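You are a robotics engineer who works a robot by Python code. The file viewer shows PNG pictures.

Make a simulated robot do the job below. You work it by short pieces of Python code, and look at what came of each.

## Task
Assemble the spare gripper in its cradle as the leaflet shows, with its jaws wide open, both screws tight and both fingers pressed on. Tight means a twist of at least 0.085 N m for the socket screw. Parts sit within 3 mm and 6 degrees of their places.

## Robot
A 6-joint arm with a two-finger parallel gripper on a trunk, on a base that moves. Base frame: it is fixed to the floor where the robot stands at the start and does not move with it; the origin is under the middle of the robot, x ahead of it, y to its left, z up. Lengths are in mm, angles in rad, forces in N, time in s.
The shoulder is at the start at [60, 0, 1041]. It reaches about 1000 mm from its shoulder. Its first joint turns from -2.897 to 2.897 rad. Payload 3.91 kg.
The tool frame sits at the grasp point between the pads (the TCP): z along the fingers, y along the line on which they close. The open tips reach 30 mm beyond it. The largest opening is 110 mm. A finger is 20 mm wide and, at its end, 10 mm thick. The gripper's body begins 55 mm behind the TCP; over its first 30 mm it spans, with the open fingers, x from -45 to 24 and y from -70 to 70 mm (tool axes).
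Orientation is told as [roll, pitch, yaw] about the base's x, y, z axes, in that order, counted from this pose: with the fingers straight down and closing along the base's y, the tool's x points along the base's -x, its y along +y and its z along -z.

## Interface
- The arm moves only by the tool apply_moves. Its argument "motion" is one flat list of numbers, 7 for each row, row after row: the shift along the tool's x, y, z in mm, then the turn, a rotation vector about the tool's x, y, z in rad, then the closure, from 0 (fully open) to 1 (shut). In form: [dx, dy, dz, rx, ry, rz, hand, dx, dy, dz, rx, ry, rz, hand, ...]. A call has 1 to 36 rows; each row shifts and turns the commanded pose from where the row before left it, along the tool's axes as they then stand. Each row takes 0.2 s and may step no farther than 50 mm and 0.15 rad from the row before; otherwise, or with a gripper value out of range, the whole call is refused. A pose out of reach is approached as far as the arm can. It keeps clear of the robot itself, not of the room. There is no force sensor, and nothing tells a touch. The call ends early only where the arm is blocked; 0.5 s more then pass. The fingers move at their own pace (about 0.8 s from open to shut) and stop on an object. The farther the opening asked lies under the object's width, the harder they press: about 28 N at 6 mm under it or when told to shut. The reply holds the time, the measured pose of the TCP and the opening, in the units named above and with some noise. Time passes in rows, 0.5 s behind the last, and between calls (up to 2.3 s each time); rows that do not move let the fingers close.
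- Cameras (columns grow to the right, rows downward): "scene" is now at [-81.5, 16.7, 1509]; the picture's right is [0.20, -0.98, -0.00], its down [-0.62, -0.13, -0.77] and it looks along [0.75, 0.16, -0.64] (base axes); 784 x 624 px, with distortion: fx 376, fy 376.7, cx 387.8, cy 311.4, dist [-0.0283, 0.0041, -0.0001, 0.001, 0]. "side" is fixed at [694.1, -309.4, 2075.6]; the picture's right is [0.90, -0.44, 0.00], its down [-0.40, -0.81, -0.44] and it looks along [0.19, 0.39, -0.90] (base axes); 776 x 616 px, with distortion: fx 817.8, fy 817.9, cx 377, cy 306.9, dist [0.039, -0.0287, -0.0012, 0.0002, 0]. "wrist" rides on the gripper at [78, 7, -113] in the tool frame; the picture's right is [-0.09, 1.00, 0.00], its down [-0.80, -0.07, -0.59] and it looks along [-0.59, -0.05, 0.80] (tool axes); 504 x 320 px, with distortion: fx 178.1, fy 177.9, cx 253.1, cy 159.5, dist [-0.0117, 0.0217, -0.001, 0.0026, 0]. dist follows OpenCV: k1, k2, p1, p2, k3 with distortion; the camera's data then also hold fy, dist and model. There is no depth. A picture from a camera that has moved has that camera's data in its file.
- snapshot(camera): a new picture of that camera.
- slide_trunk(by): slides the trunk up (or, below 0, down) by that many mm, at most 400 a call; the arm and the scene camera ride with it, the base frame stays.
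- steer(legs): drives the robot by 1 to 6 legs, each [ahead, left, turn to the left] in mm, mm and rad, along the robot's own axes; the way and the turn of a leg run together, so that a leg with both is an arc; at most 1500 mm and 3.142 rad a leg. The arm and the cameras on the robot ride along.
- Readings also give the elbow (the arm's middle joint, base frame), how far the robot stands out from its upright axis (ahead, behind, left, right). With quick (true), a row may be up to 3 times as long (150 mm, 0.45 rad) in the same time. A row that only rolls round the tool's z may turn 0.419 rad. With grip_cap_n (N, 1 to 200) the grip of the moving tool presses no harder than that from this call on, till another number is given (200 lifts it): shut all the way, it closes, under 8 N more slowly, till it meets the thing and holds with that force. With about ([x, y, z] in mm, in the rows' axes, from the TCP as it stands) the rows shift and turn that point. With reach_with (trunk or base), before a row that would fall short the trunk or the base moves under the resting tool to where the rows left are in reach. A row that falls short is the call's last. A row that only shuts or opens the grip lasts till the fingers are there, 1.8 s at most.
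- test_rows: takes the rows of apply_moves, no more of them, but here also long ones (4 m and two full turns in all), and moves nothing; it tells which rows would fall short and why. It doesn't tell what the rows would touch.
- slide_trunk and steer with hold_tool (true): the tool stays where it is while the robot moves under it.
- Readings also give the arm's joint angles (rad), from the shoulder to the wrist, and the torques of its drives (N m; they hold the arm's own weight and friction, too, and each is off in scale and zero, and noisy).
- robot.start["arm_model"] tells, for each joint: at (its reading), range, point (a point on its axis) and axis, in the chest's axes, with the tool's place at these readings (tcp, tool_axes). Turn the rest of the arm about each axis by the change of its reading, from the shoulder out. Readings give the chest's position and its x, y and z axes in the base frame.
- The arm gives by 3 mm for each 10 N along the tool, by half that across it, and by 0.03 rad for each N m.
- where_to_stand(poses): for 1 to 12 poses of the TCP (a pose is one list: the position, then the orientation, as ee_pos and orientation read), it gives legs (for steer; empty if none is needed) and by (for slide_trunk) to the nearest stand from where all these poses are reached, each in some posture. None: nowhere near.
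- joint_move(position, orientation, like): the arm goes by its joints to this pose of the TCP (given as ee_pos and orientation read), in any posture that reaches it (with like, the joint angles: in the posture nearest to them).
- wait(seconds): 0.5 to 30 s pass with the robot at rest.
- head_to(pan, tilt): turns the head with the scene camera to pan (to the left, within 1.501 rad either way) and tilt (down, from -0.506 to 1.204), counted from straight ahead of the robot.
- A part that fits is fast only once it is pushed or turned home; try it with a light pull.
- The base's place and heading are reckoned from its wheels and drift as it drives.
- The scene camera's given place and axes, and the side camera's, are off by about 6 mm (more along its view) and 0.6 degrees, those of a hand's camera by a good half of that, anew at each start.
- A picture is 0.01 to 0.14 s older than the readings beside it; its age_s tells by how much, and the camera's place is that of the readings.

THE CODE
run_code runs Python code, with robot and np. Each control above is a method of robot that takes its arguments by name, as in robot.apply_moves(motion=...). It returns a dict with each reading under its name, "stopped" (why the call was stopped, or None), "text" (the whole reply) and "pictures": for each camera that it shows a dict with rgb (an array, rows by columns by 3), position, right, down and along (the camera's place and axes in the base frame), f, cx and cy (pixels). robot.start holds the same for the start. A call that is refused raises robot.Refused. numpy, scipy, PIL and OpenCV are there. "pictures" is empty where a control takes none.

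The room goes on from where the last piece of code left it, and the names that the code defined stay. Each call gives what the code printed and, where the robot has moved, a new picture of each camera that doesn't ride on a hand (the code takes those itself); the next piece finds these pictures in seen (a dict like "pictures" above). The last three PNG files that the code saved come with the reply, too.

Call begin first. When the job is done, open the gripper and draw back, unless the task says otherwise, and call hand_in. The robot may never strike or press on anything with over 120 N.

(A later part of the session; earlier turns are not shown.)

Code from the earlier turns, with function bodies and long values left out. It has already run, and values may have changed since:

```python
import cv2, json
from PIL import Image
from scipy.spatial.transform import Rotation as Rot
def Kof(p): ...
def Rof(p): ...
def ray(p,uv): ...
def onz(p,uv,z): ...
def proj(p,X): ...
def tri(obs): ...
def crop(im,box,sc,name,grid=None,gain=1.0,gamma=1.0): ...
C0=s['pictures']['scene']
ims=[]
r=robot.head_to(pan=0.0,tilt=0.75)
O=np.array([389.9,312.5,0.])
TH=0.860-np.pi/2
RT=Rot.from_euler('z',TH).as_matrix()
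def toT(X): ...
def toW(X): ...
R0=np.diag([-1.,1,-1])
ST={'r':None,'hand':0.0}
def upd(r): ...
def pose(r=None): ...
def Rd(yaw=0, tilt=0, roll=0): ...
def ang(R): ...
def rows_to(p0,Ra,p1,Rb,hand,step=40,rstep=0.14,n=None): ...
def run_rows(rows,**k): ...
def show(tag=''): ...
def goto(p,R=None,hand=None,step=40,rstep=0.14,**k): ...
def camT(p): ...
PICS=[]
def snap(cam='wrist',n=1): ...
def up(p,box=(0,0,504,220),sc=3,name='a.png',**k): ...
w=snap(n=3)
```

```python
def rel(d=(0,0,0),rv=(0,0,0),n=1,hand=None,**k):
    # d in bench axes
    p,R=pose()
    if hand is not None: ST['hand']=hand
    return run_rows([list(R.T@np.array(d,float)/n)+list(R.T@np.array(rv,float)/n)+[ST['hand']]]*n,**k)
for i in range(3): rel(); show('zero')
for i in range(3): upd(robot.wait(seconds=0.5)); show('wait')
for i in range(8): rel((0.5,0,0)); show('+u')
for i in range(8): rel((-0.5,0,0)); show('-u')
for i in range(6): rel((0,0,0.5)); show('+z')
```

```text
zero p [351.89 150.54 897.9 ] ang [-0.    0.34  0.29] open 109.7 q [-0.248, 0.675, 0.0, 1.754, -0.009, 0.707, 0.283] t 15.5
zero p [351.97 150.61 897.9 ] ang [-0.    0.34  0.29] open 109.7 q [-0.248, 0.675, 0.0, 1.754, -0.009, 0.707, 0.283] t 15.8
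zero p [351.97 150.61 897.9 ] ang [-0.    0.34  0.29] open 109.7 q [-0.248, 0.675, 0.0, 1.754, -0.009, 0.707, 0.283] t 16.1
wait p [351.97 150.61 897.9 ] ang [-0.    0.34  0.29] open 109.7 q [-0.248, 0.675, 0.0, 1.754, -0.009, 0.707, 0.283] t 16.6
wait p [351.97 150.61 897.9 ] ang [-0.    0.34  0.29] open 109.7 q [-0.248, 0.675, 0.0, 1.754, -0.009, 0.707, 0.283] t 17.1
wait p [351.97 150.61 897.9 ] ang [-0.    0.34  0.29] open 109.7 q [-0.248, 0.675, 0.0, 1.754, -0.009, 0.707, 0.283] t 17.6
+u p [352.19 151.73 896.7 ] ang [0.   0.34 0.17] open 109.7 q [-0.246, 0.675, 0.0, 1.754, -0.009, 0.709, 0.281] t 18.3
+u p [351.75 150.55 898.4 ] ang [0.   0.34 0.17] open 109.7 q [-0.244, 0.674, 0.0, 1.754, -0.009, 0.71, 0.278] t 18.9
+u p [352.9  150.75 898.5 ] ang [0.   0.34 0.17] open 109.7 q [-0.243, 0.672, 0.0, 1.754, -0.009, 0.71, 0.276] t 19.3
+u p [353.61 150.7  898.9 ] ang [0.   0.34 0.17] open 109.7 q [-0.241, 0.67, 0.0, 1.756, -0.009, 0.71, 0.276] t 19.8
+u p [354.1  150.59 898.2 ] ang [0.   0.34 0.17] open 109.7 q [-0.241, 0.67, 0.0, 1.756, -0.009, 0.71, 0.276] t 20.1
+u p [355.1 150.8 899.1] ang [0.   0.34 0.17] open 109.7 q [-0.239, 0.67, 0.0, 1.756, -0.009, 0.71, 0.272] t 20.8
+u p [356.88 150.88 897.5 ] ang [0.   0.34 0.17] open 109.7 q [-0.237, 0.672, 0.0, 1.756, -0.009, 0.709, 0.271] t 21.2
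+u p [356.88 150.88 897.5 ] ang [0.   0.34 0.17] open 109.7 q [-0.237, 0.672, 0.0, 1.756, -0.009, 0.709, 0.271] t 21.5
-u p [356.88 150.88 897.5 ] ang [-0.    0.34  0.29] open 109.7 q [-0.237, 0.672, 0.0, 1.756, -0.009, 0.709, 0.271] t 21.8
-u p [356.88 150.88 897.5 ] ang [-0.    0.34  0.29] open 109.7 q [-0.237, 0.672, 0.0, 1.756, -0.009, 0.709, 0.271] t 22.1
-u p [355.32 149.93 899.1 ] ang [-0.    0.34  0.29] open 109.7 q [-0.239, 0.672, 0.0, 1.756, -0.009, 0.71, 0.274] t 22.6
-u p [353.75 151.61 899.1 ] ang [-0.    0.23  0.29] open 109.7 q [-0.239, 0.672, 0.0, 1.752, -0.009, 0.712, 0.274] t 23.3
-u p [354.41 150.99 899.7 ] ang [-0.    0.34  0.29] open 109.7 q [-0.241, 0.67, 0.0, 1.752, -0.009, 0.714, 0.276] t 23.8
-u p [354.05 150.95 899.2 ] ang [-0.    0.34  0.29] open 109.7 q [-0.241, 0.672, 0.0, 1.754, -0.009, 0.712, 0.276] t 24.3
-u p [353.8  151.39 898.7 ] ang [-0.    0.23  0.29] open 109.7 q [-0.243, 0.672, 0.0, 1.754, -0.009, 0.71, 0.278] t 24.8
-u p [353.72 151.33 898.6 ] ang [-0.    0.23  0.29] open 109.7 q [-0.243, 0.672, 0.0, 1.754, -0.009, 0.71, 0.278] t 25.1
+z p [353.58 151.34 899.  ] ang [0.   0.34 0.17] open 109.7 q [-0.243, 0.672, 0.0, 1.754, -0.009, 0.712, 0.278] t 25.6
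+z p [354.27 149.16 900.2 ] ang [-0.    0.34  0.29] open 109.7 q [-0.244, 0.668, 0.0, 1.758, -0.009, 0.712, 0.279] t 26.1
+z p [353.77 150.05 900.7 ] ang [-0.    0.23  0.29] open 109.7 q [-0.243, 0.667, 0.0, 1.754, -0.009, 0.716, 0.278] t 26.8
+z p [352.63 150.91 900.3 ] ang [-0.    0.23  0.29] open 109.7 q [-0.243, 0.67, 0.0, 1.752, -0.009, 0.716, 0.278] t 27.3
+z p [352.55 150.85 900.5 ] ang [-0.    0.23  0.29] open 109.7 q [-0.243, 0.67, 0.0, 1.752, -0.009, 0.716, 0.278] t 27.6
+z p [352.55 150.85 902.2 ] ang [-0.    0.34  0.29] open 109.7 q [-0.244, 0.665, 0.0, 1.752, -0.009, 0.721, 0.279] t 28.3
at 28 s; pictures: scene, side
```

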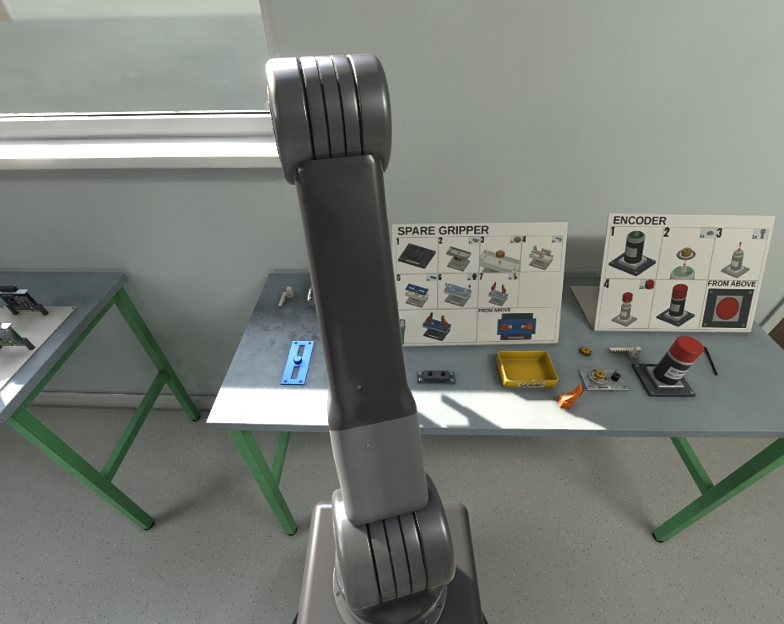

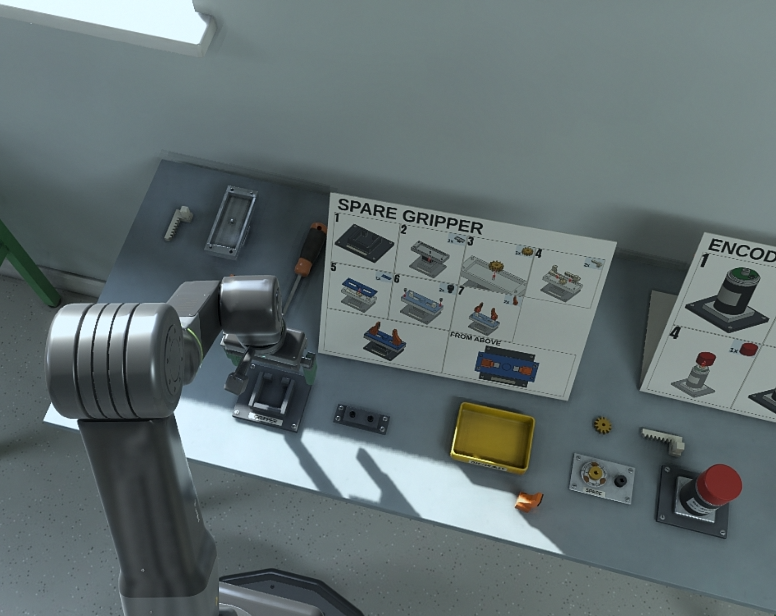

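```python
CMD={'p':None,'R':None}
def oriW(R): return list(Rot.from_matrix(RT@R@R0.T).as_euler('xyz'))
def jmove(p,R,like=None):
    k={} if like is None else {'like':[float(x) for x in like]}
    r=upd(robot.joint_move(position=[float(x) for x in toW(p)],orientation=[float(x) for x in oriW(R)],**k))
    CMD['p']=np.array(p,float);CMD['R']=R.copy()
    if r['stopped']: print('STOPPED',r['stopped'])
    return r
def run_rows(rows,**k):
    for i in range(0,len(rows),36):
        ch=rows[i:i+36]
        r=upd(robot.apply_moves(motion=[float(x) for row in ch for x in row],**k))
        ab=np.array(k.get('about',[0,0,0]),float)
        for row in ch:
            q=CMD['p']+CMD['R']@ab+CMD['R']@np.array(row[:3]); CMD['R']=CMD['R']@Rot.from_rotvec(row[3:6]).as_matrix(); CMD['p']=q-CMD['R']@ab
        if r['stopped']:
            print('STOPPED',r['stopped']); CMD['p'],CMD['R']=pose(); CMD['lost']=True; break
    return r
def goto(p=None,R=None,hand=None,step=40,rstep=0.14,n=None,**k):
    if R is None: R=CMD['R']
    if p is None: p=CMD['p']
    if hand is not None: ST['hand']=hand
    return run_rows(rows_to(CMD['p'],CMD['R'],np.array(p,float),R,ST['hand'],step,rstep,n),**k)
def rel(d,**k): return goto(CMD['p']+np.array(d,float),**k)
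def show(tag=''):
    p,R=pose(); r=ST['r']
    print(tag,'cmd',CMD['p'].round(1),ang(CMD['R']).round(1),'err',(p-CMD['p']).round(1),np.degrees(Rot.from_matrix(R@CMD['R'].T).as_rotvec()).round(2),'open',r['opening'],'q',r['joint angles'],'t',r['clock'])
_snap=snap
def snap(cam='wrist',n=1):
    q=_snap(cam,n); q['cmd']=(CMD['p'].copy(),CMD['R'].copy()); return q
jmove([400,150,870],Rd(0)); show()
def gray(p): return cv2.cvtColor(p['rgb'],cv2.COLOR_RGB2GRAY).astype(np.float32)
ref=snap(n=2); up(ref)
seq=[(0.4,0,0)]*6+[(-0.4,0,0)]*6+[(0,0.4,0)]*6+[(0,-0.4,0)]*6
T1=[]
for d in seq:
    rel(d); upd(robot.wait(seconds=0.5)); T1.append(snap())
print(ST['r']['text'])
```

```text
cmd [400. 150. 870.] [-0. -0.  0.] err [-0.  -0.1 -0.5] [0.11 0.   0.06] open 109.7 q [-0.134, 0.731, 0.0, 1.773, 0.0, 0.637, 0.161] t 29.2
clock: 51.2
ee_pos: [790.5, 165.2, 871.0]
orientation: [0.002, -0.001, 0.86]
opening: 109.7
joint angles: [-0.134, 0.731, 0.0, 1.768, 0.0, 0.641, 0.162]
joint torques: [0.62, -20.85, 0.33, -4.34, -0.48, 0.04, -0.14]
elbow: [643.1, 47.5, 1394.4]
trunk travel left (down, up): [-456.0, 84.0]
robot x, y, heading: [474.8, -212.1, 0.888]
stands out: [537.0, 280.0, 280.0, 280.0]
chest position: [475.6, -210.3, 1041.2]
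chest axes: [[0.6304, 0.7762, -0.0012], [-0.7762, 0.6304, -0.0001], [0.0006, 0.001, 1.0]]
head pan, tilt: [0.002, 0.752]
at 51 s; pictures: scene, side, a.png
```

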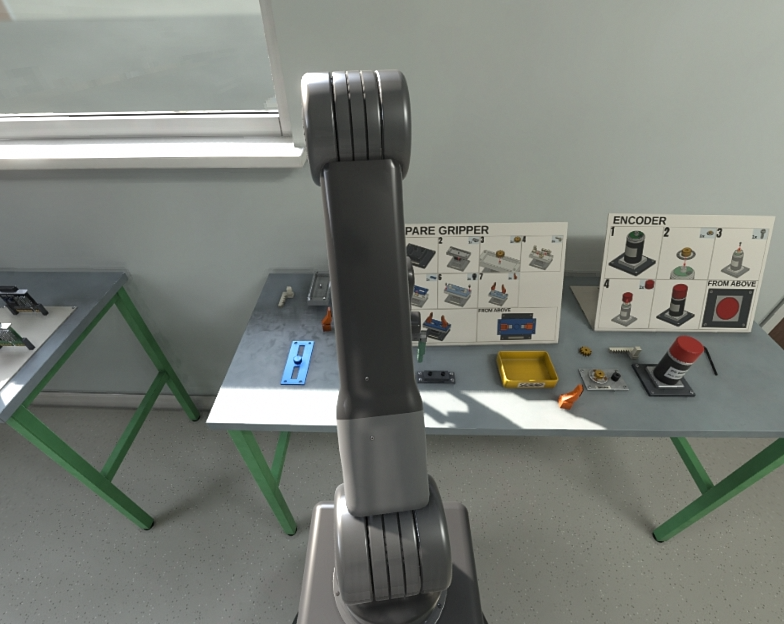

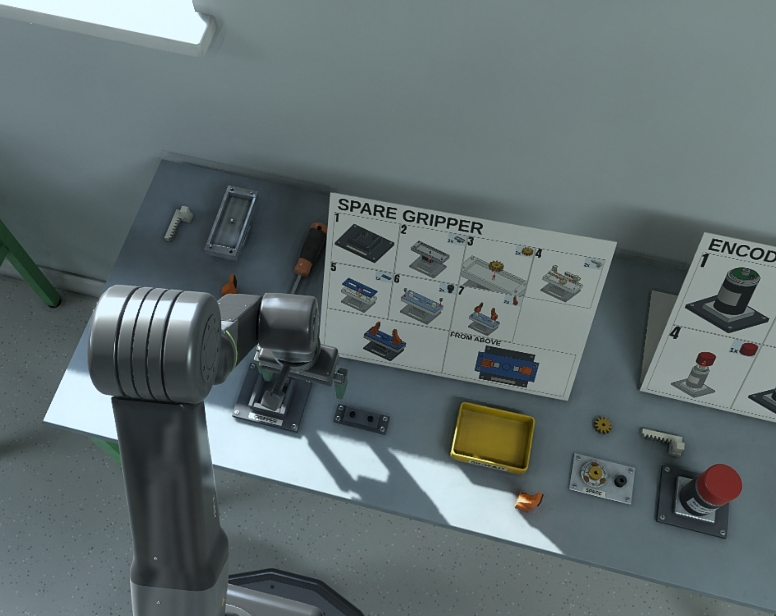

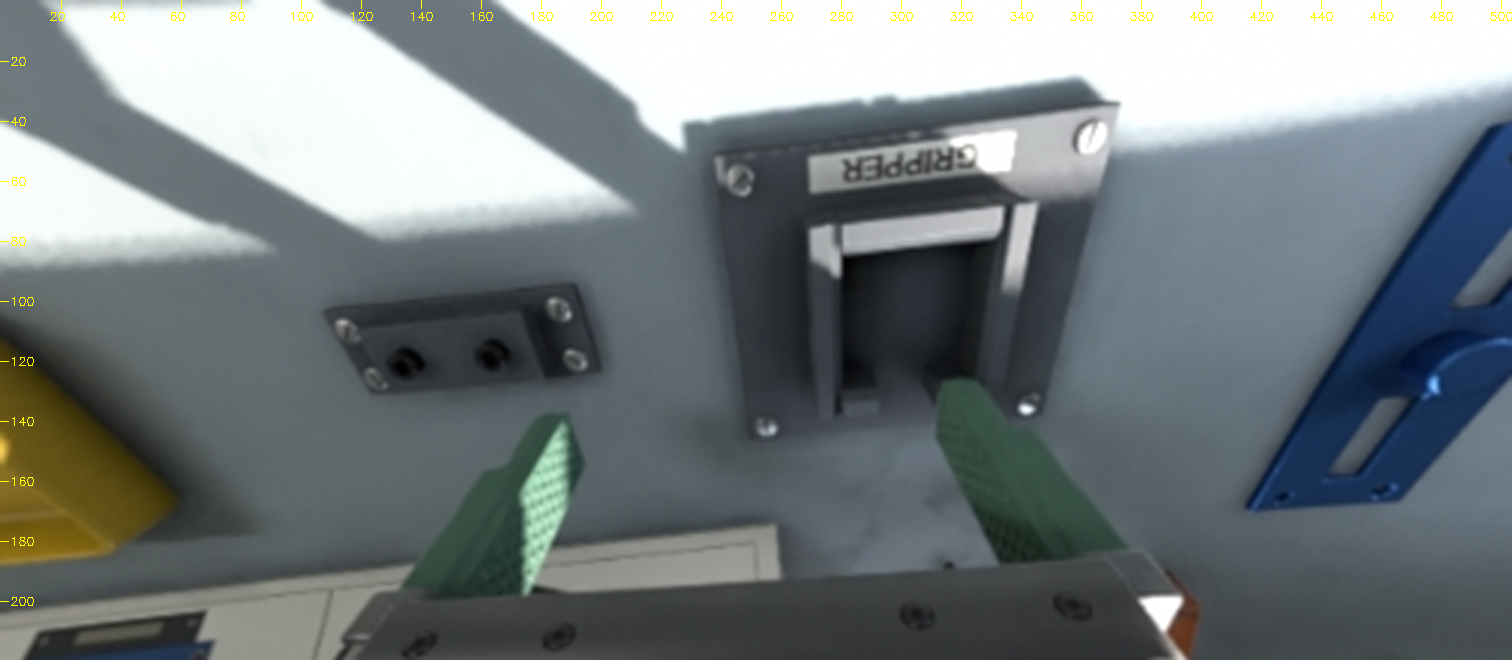

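```python
pts=np.array([[256,141],[250,120],[240,80],[186,103],[191,119],[163,118],[258,176]],np.float32)
g0=cv2.cvtColor(ref['rgb'],cv2.COLOR_RGB2GRAY)
for w in T1:
    g=cv2.cvtColor(w['rgb'],cv2.COLOR_RGB2GRAY)
    p1,st,_=cv2.calcOpticalFlowPyrLK(g0,g,pts[[0,3,4,5]],None,winSize=(15,15),maxLevel=1,criteria=(3,50,0.001))
    d=np.array([onz(ref,a,782)-onz(ref,b,782) for a,b in zip(pts[[0,3,4,5]],p1)])
    dr=np.array([onz(w,b,782)-onz(ref,a,782) for a,b in zip(pts[[0,3,4,5]],p1)])
    print('cmd',(w['cmd'][0]-ref['cmd'][0])[:2].round(1),'seen',d.mean(0)[:2].round(2),d.std(0)[:2].round(2),'read',(w['pose'][0]-ref['cmd'][0]).round(1),'resid w/ campose',dr.mean(0)[:2].round(2))
```

```text
cmd [0.4 0. ] seen [0.29 0.62] [0.08 0.11] read [ 0.1  0.5 -0.2] resid w/ campose [2.14 0.5 ]
cmd [0.8 0. ] seen [1.11 0.36] [0.1  0.11] read [0.1 0.3 1.3] resid w/ campose [0.03 0.44]
cmd [1.2 0. ] seen [1.11 0.38] [0.11 0.14] read [0.1 0.3 1.3] resid w/ campose [0.02 0.42]
cmd [1.6 0. ] seen [2.26 0.53] [0.11 0.12] read [1.3 0.7 0.1] resid w/ campose [0.52 0.63]
cmd [2. 0.] seen [2.24 0.5 ] [0.13 0.17] read [1.3 0.7 0.1] resid w/ campose [0.54 0.65]
cmd [2.4 0. ] seen [2.25 0.54] [0.11 0.11] read [1.3 0.7 0.1] resid w/ campose [0.53 0.61]
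cmd [2. 0.] seen [1.85 0.12] [0.2  0.16] read [ 1.7  0.4 -0.5] resid w/ campose [-1.03  1.16]
cmd [1.6 0. ] seen [0.71 0.16] [0.12 0.12] read [ 0.4  0.2 -0.9] resid w/ campose [-0.57  1.15]
cmd [1.2 0. ] seen [0.69 0.35] [0.12 0.1 ] read [ 0.4  0.2 -0.5] resid w/ campose [-0.57  1.15]
cmd [0.8 0. ] seen [0.67 1.62] [0.04 0.14] read [-0.7  1.4  0.8] resid w/ campose [ 1.65 -0.01]
cmd [0.4 0. ] seen [-0.91  1.13] [0.21 0.17] read [-0.4  1.   0.2] resid w/ campose [1.16 0.61]
cmd [0. 0.] seen [-0.93  1.29] [0.08 0.15] read [-0.5  1.   0.5] resid w/ campose [1.21 0.53]
cmd [0.  0.4] seen [-0.91  1.25] [0.15 0.16] read [-0.5  1.   0.5] resid w/ campose [1.19 0.57]
cmd [0.  0.8] seen [0.27 1.44] [0.05 0.16] read [-0.4  1.4  1.7] resid w/ campose [1.05 0.82]
cmd [0.  1.2] seen [0.26 1.42] [0.03 0.15] read [-0.4  1.4  1.7] resid w/ campose [1.06 0.84]
cmd [0.  1.6] seen [-0.23  1.96] [0.04 0.11] read [-1.1  1.6 -1.2] resid w/ campose [ 0.52 -0.71]
cmd [0. 2.] seen [-0.23  3.17] [0.21 0.21] read [-1.2  3.6 -0.2] resid w/ campose [0.84 0.04]
cmd [0.  2.4] seen [-0.23  3.24] [0.08 0.16] read [-1.2  3.6 -0.2] resid w/ campose [ 0.85 -0.03]
cmd [0. 2.] seen [-0.21  3.2 ] [0.17 0.19] read [-1.2  3.6 -0.2] resid w/ campose [0.83 0.02]
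cmd [0.  1.6] seen [-0.6   1.73] [0.12 0.16] read [-0.5  0.9 -0.2] resid w/ campose [-0.19  1.14]
cmd [0.  1.2] seen [-0.56  1.74] [0.19 0.18] read [-0.4  1.  -0.1] resid w/ campose [-0.21  1.2 ]
cmd [0.  0.8] seen [-0.57  1.74] [0.21 0.2 ] read [-0.5  0.9 -0.2] resid w/ campose [-0.2  1.2]
cmd [0.  0.4] seen [0.09 1.16] [0.1  0.11] read [-0.3 -0.3  1. ] resid w/ campose [-0.05 -0.19]
cmd [0. 0.] seen [0.1  1.15] [0.11 0.14] read [-0.3 -0.3  1. ] resid w/ campose [-0.07 -0.18]
at 51 s; pictures: none, as the robot has not moved
```

```python
goto([450,80,1000],Rd(0)); goto([500,60,1080],Rd(0,50)); show()
L1=snap(n=2); up(L1,name='a.png',box=(0,0,504,320),sc=2.5)
goto([730,70,1080],Rd(0,50)); show()
L2=snap(n=2); up(L2,name='b.png',box=(0,0,504,320),sc=2.5)
```

```text
cmd [ 500.   60. 1080.] [-0. 50.  0.] err [-1.   0.9  1.8] [-0.04 -0.22  0.08] open 109.7 q [0.264, -0.047, 0.0, 2.122, 0.714, 0.272, -0.852] t 54.5
 cmd [ 730.   70. 1080.] [-0. 50.  0.] err [0.5 0.5 0.6] [-0.09 -0.15  0.17] open 109.7 q [0.97, 0.34, 0.0, 1.674, 1.011, 0.819, -1.557] t 56.8
at 57 s; pictures: scene, side, a.png, b.png
```

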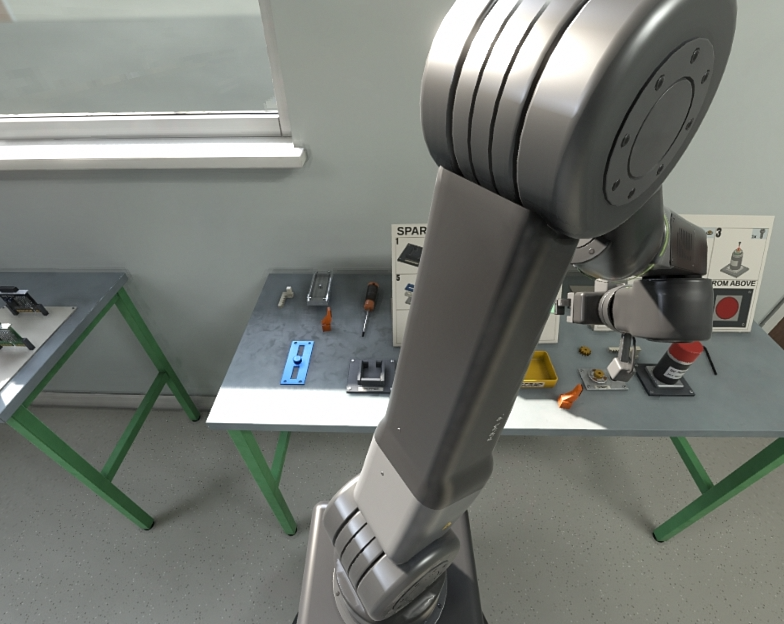

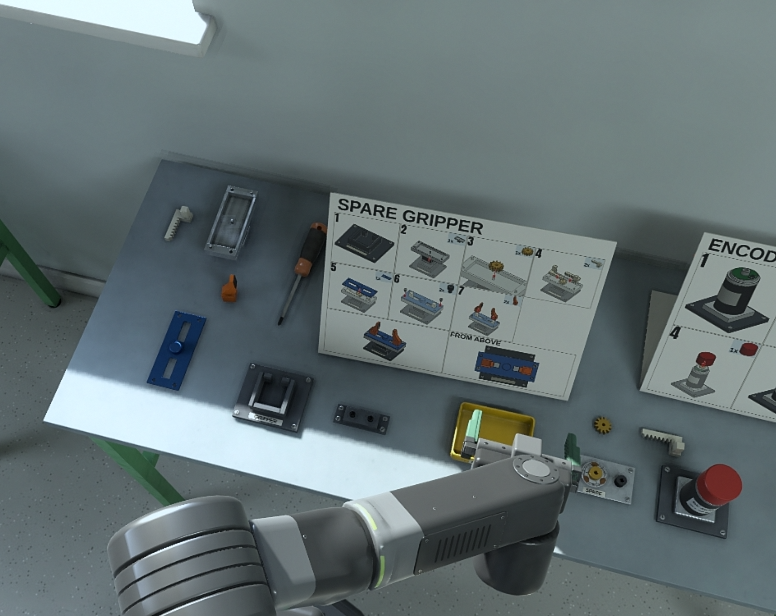

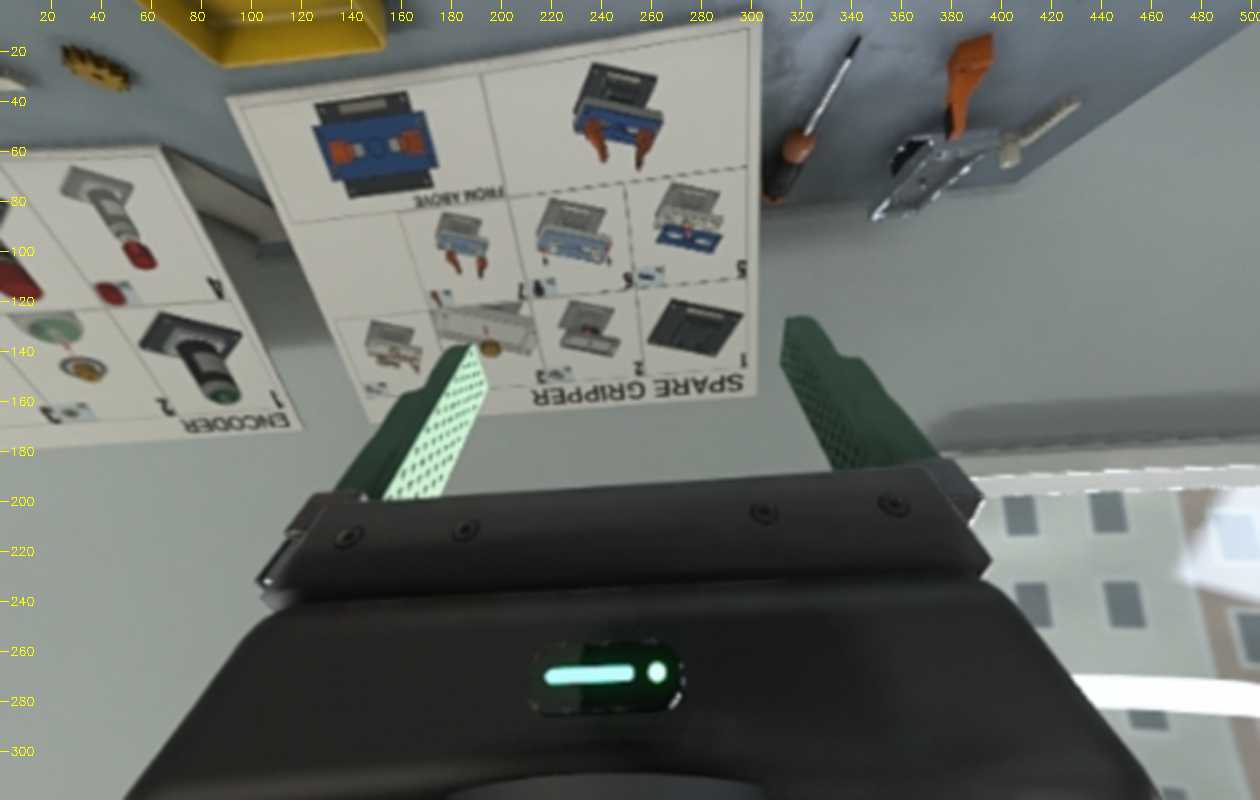

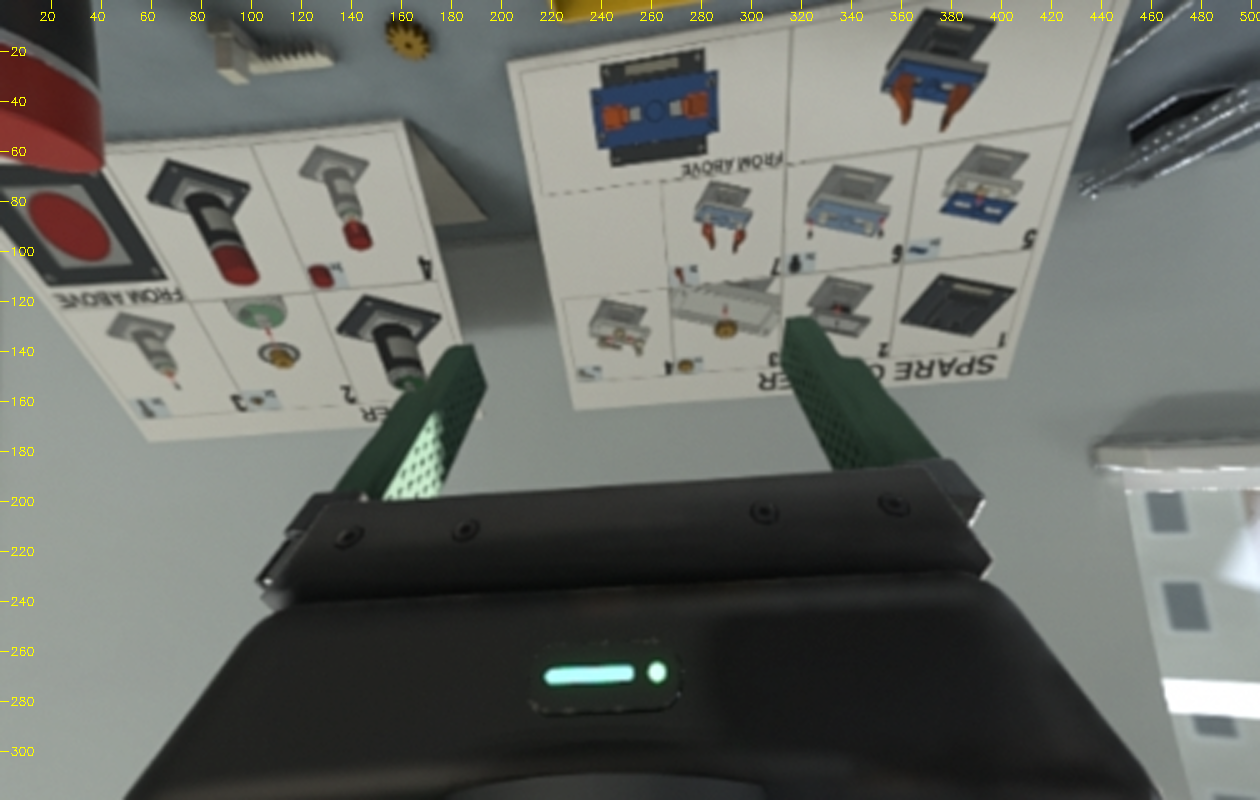

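```python
LC={}
for n,o in [('BR',[(L1,(90,39)),(L2,(202,24.5))]),('TR',[(L1,(147,168)),(L2,(229.5,163))]),('TL',[(L1,(302,157.5)),(L2,(402.5,150.5))]),('BL',[(L1,(304,8)),(ref,(258.5,174.5)),(PICS[2],(320,160))])]:
    X,e=tri(o);LC[n]=X;print(n,X,e)
A=np.array(list(LC.values()));c=A.mean(0);nrm=np.linalg.svd(A-c)[2][2];nrm*=np.sign(nrm[2]);print(nrm,(A-c)@nrm)
lx=(LC['BR']-LC['BL']+LC['TR']-LC['TL']);lx-=nrm*(lx@nrm);lx/=np.linalg.norm(lx);ly=np.cross(nrm,lx);print(lx,ly,[( (X-c)@lx,(X-c)@ly) for X in A])
Lc=c
```

```text
BR [822.339 251.171 810.461] [array([-0.5, -0.9]), array([0.2, 0.9])]
TR [ 811.436  395.589 1068.605] [array([-0. , -0.2]), array([0. , 0.2])]
TL [ 393.68   375.796 1068.049] [array([-0. , -0.3]), array([0. , 0.3])]
BL [401.45  244.722 789.292] [array([-2. , -4.7]), array([-0.9,  2. ]), array([4.2, 2.1])]
[ 0.016 -0.89   0.456] [ 5.419 -5.459  5.245 -5.204]
[0.999 0.031 0.026] [-0.037  0.455  0.889] [(np.float64(209.68308548431966), np.float64(-147.89746093673415)), (np.float64(209.985198710964), np.float64(147.89746093673423)), (np.float64(-208.0586888954832), np.float64(153.96779260370496)), (np.float64(-211.60959529980025), np.float64(-153.9677926037049))]
at 57 s; pictures: none, as the robot has not moved
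```

```python
nrm=np.array([0.03,-0.885,0.465]);nrm/=np.linalg.norm(nrm)
lx=np.array([1,0.035,0.]);lx-=nrm*(lx@nrm);lx/=np.linalg.norm(lx);ly=np.cross(nrm,lx)
CAMP=np.array([78,7,-113.]); CAMR=Rof({'right':[-0.089,0.996,0],'down':[-0.801,-0.072,-0.594],'along':[-0.592,-0.052,0.804]})
def look_pose(X,R,uv,dist):
    d=CAMR@np.array([(uv[0]-253.1)/178,(uv[1]-159.5)/178,1]);d/=np.linalg.norm(d)
    return np.array(X)-R@d*dist-R@CAMP
def leafview(x,y,R,clear=30,uv=(252,75)):
    X=Lc+lx*x+ly*y
    for dist in np.arange(120,400,2.):
        p=look_pose(X,R,uv,dist)
        K=np.array([[a,b,30] for a in(-10,10) for b in(-66,66)]+[[-45,b,-55] for b in(-72,72)])
        if ((p+K@R.T-Lc)@nrm).min()>clear: return p
LV={}
for n,x,y,R in [('4',150,70,Rd(0,45)),('3',50,70,Rd(0,45)),('2',-50,70,Rd(4,42)),('1',-150,70,Rd(8,40)),('5',-150,-15,Rd(8,40)),('6',-50,-15,Rd(4,42)),('7',50,-15,Rd(0,45)),('9',100,-100,Rd(0,45)),('8',-100,-100,Rd(5,40))]:
    p=leafview(x,y,R); goto(p,R,step=30); show(n); upd(robot.wait(seconds=0.5)); LV[n]=snap(n=4)
def sheet(items,cols,name):
    h=max(i.shape[0] for i in items);w=max(i.shape[1] for i in items)
    rows=-(-len(items)//cols);S=np.zeros((rows*h,cols*w,3),np.uint8)
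    for k,i in enumerate(items): S[(k//cols)*h:(k//cols)*h+i.shape[0],(k%cols)*w:(k%cols)*w+i.shape[1]]=i
    Image.fromarray(S).save(name)
def rect(p,o,ex,ey,box,sc):
    x0,y0,x1,y1=box
    xs=np.arange(x0,x1,1/sc);ys=np.arange(y1,y0,-1/sc)
    G=np.array(o)+xs[None,:,None]*np.array(ex)+ys[:,None,None]*np.array(ey)
    uv=fproj(p,G.reshape(-1,3)).reshape(len(ys),len(xs),2).astype(np.float32)
    return cv2.remap(p['rgb'],uv[...,0],uv[...,1],cv2.INTER_CUBIC)
def cproj(p,c):
    z=np.maximum(c[:,2],1e-3);x=c[:,0]/z;y=c[:,1]/z;k1,k2,p1,p2,k3=p['dist'];r2=x*x+y*y;k=1+k1*r2+k2*r2*r2
    return np.stack([p['f']*(x*k+2*p1*x*y+p2*(r2+2*x*x))+p['cx'],p['fy']*(y*k+p1*(r2+2*y*y)+2*p2*x*y)+p['cy']],1)
def fproj(p,X): return cproj(p,(np.atleast_2d(X)-p['position'])@Rof(p))
cen={'4':(150,70),'3':(50,70),'2':(-50,70),'1':(-150,70),'5':(-150,-15),'6':(-50,-15),'7':(50,-15),'9':(100,-100),'8':(-100,-100)}
R_=lambda n:rect(LV[n],Lc,lx,ly,(cen[n][0]-65,cen[n][1]-65,cen[n][0]+65,cen[n][1]+50),5.5)
sheet([R_(n) for n in '1234'],2,'a.png');sheet([R_(n) for n in '5678'],2,'b.png');sheet([R_('9')],1,'c.png')
```

```text
4 cmd [ 758.7  327.1 1081. ] [-0. 45.  0.] err [-0.3  2.3 -0.6] [ 0.03 -0.08  0.15] open 109.7 q [0.586, 0.731, 0.0, 1.073, 0.6, 0.724, -0.892] t 59.7
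3 cmd [ 658.7  323.7 1080.9] [-0. 45.  0.] err [-0.7  2.4  0.4] [-0.02 -0.08 -0.14] open 109.7 q [0.422, 0.614, 0.0, 1.281, 0.531, 0.565, -0.747] t 61.5
2 cmd [ 560.5  321.8 1084.6] [ 4. 42. -0.] err [ 2.5 -0.6  0.1] [ 0.   -0.04 -0.03] open 109.7 q [0.251, 0.543, 0.0, 1.388, 0.389, 0.534, -0.56] t 63.2
1 cmd [ 462.6  315.6 1090.5] [ 8. 40.  0.] err [-0.1  1.4  2.1] [ 0.04  0.09 -0.08] open 109.7 q [0.054, 0.487, 0.0, 1.468, 0.222, 0.501, -0.319] t 65.5
5 cmd [ 464.   276.1 1015.2] [ 8. 40.  0.] err [-0.5 -0.8  2.4] [ 0.27  0.08 -0.06] open 109.7 q [0.072, 0.52, 0.0, 1.644, 0.398, 0.305, -0.518] t 67.1
6 cmd [ 561.9  282.3 1009.4] [ 4. 42.  0.] err [0.3 1.3 2.2] [-0.41  0.1  -0.22] open 109.7 q [0.284, 0.583, 0.0, 1.538, 0.607, 0.382, -0.817] t 68.9
7 cmd [ 660.1  284.2 1005.7] [ 0. 45. -0.] err [-1.1  0.6 -0.5] [ 0.03 -0.16  0.07] open 109.7 q [0.48, 0.656, 0.0, 1.431, 0.796, 0.443, -1.079] t 71.2
9 cmd [711.5 246.4 930.4] [ 0. 45.  0.] err [-1.9 -0.7 -2. ] [ 0.03 -0.16  0.07] open 109.7 q [0.641, 0.784, 0.0, 1.447, 1.108, 0.471, -1.525] t 73.0
8 cmd [513.7 241.2 937.5] [ 5. 40.  0.] err [-2.1  1.3 -0.4] [ 0.18 -0.12  0.05] open 109.7 q [0.227, 0.634, 0.0, 1.693, 0.955, 0.223, -1.164] t 75.4
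at 76 s; pictures: scene, side, a.png, b.png, c.png
```

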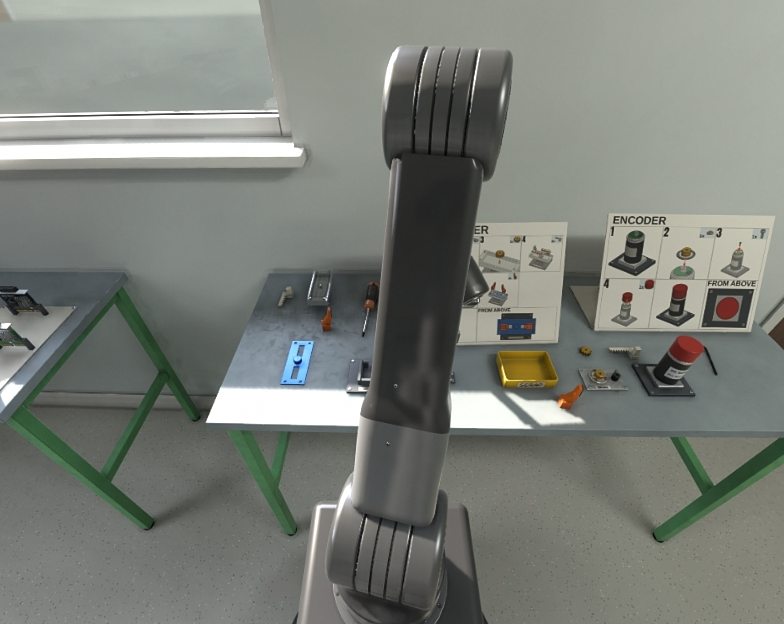

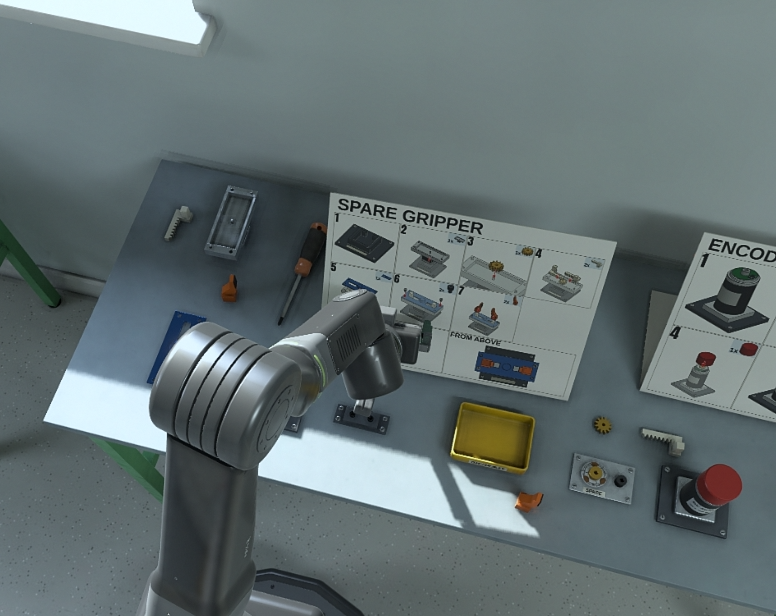

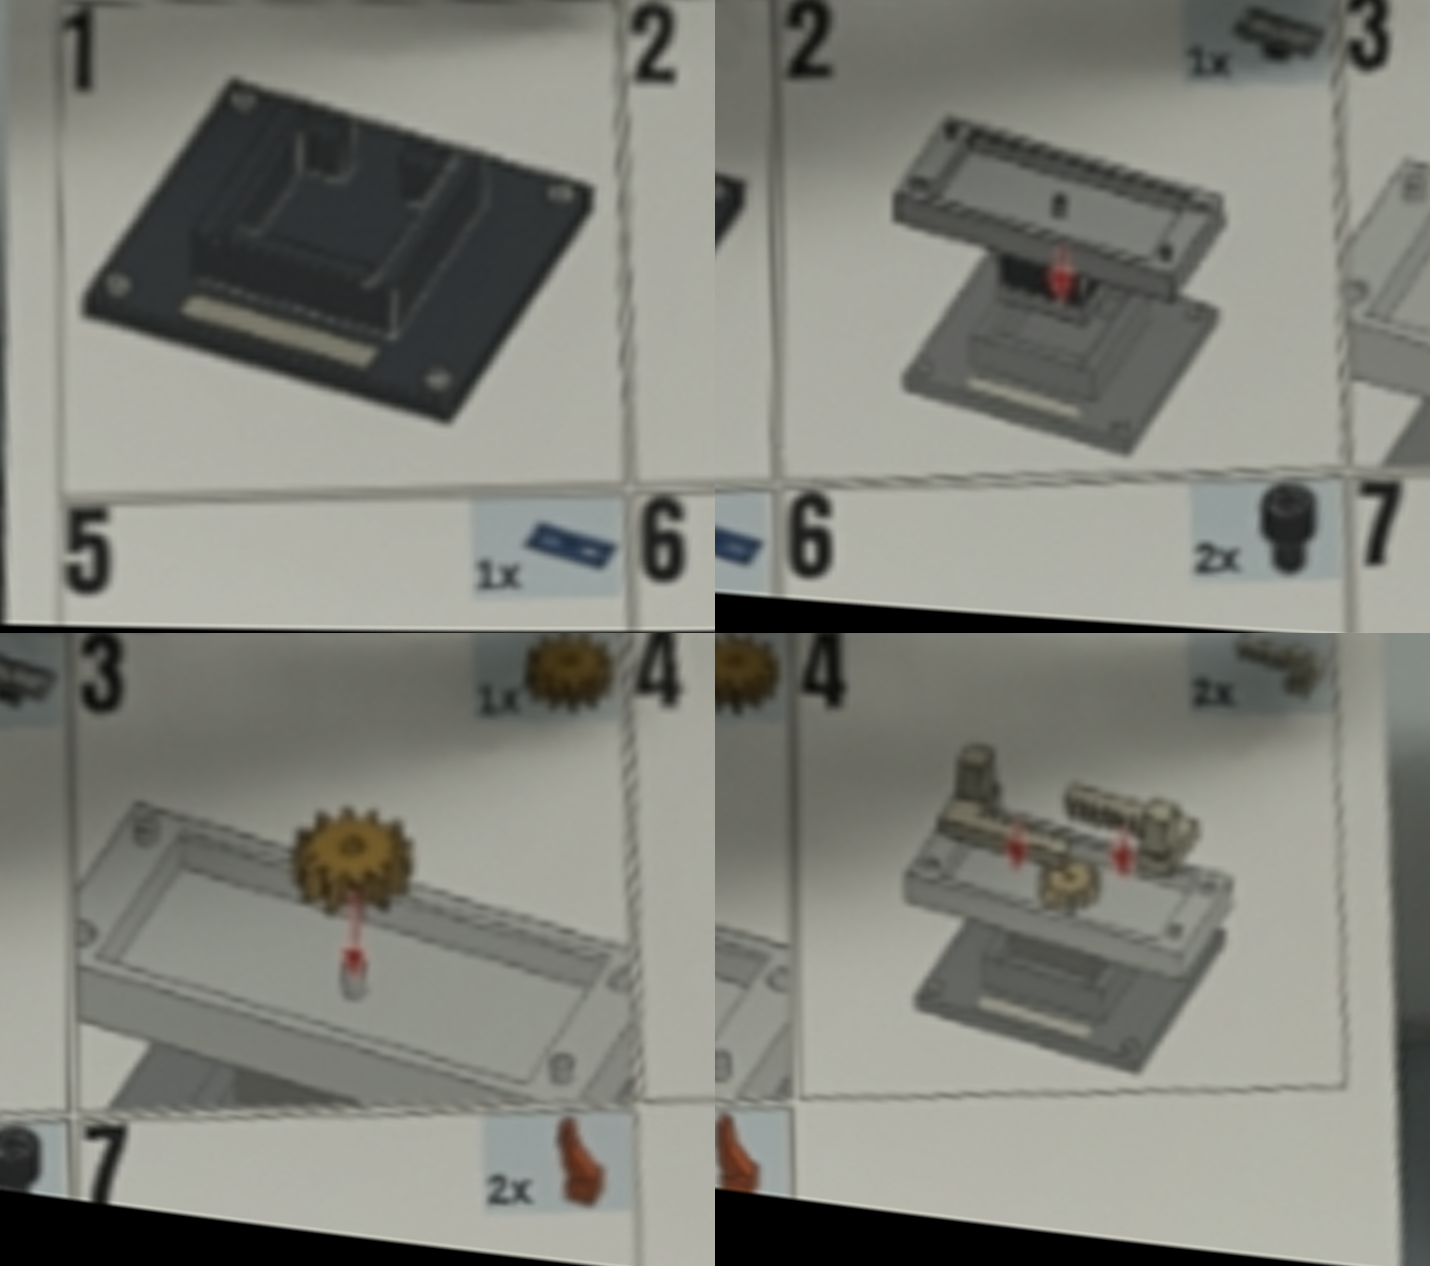

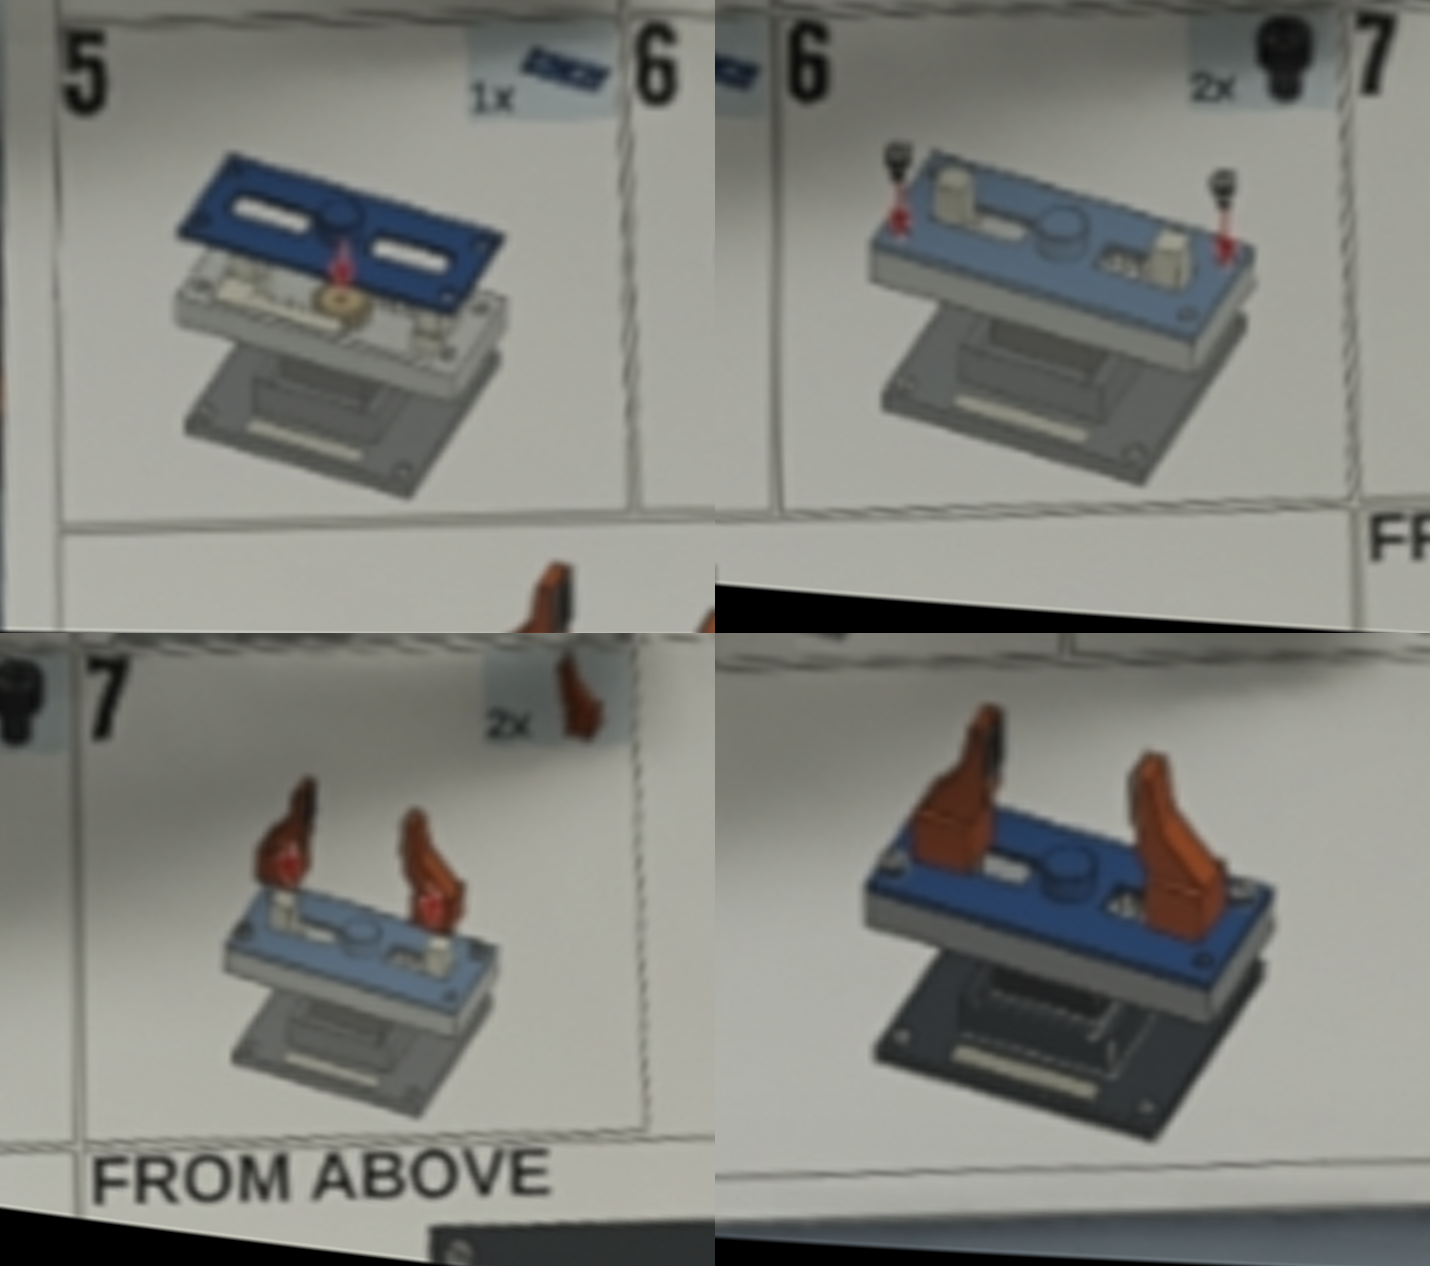

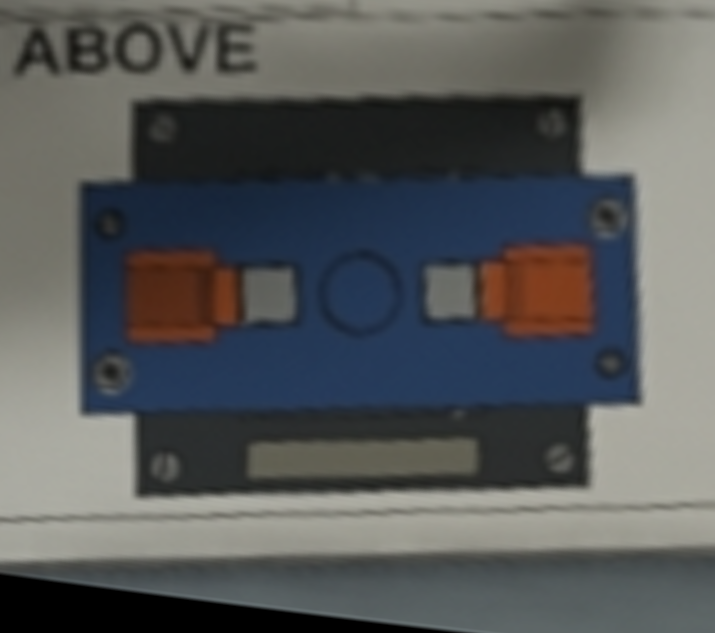

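```python
goto([450,100,1000],Rd(0,10)); show()
sc=snap('scene'); sd=snap('side')
crop(sc['rgb'],(230,100,400,330),5,'a.png',10)
crop(sd['rgb'],(120,0,260,100),6,'b.png',10)
crop(C0['rgb'],(200,130,290,220),6,'c.png',10)
```

```text
cmd [ 450.  100. 1000.] [-0. 10. -0.] err [-0.2 -2.2  2.2] [-0.09 -0.28 -0.22] open 109.7 q [-0.033, 0.314, 0.0, 1.925, -0.026, 0.728, 0.08] t 77.5
at 78 s; pictures: scene, side, a.png, b.png, c.png
```

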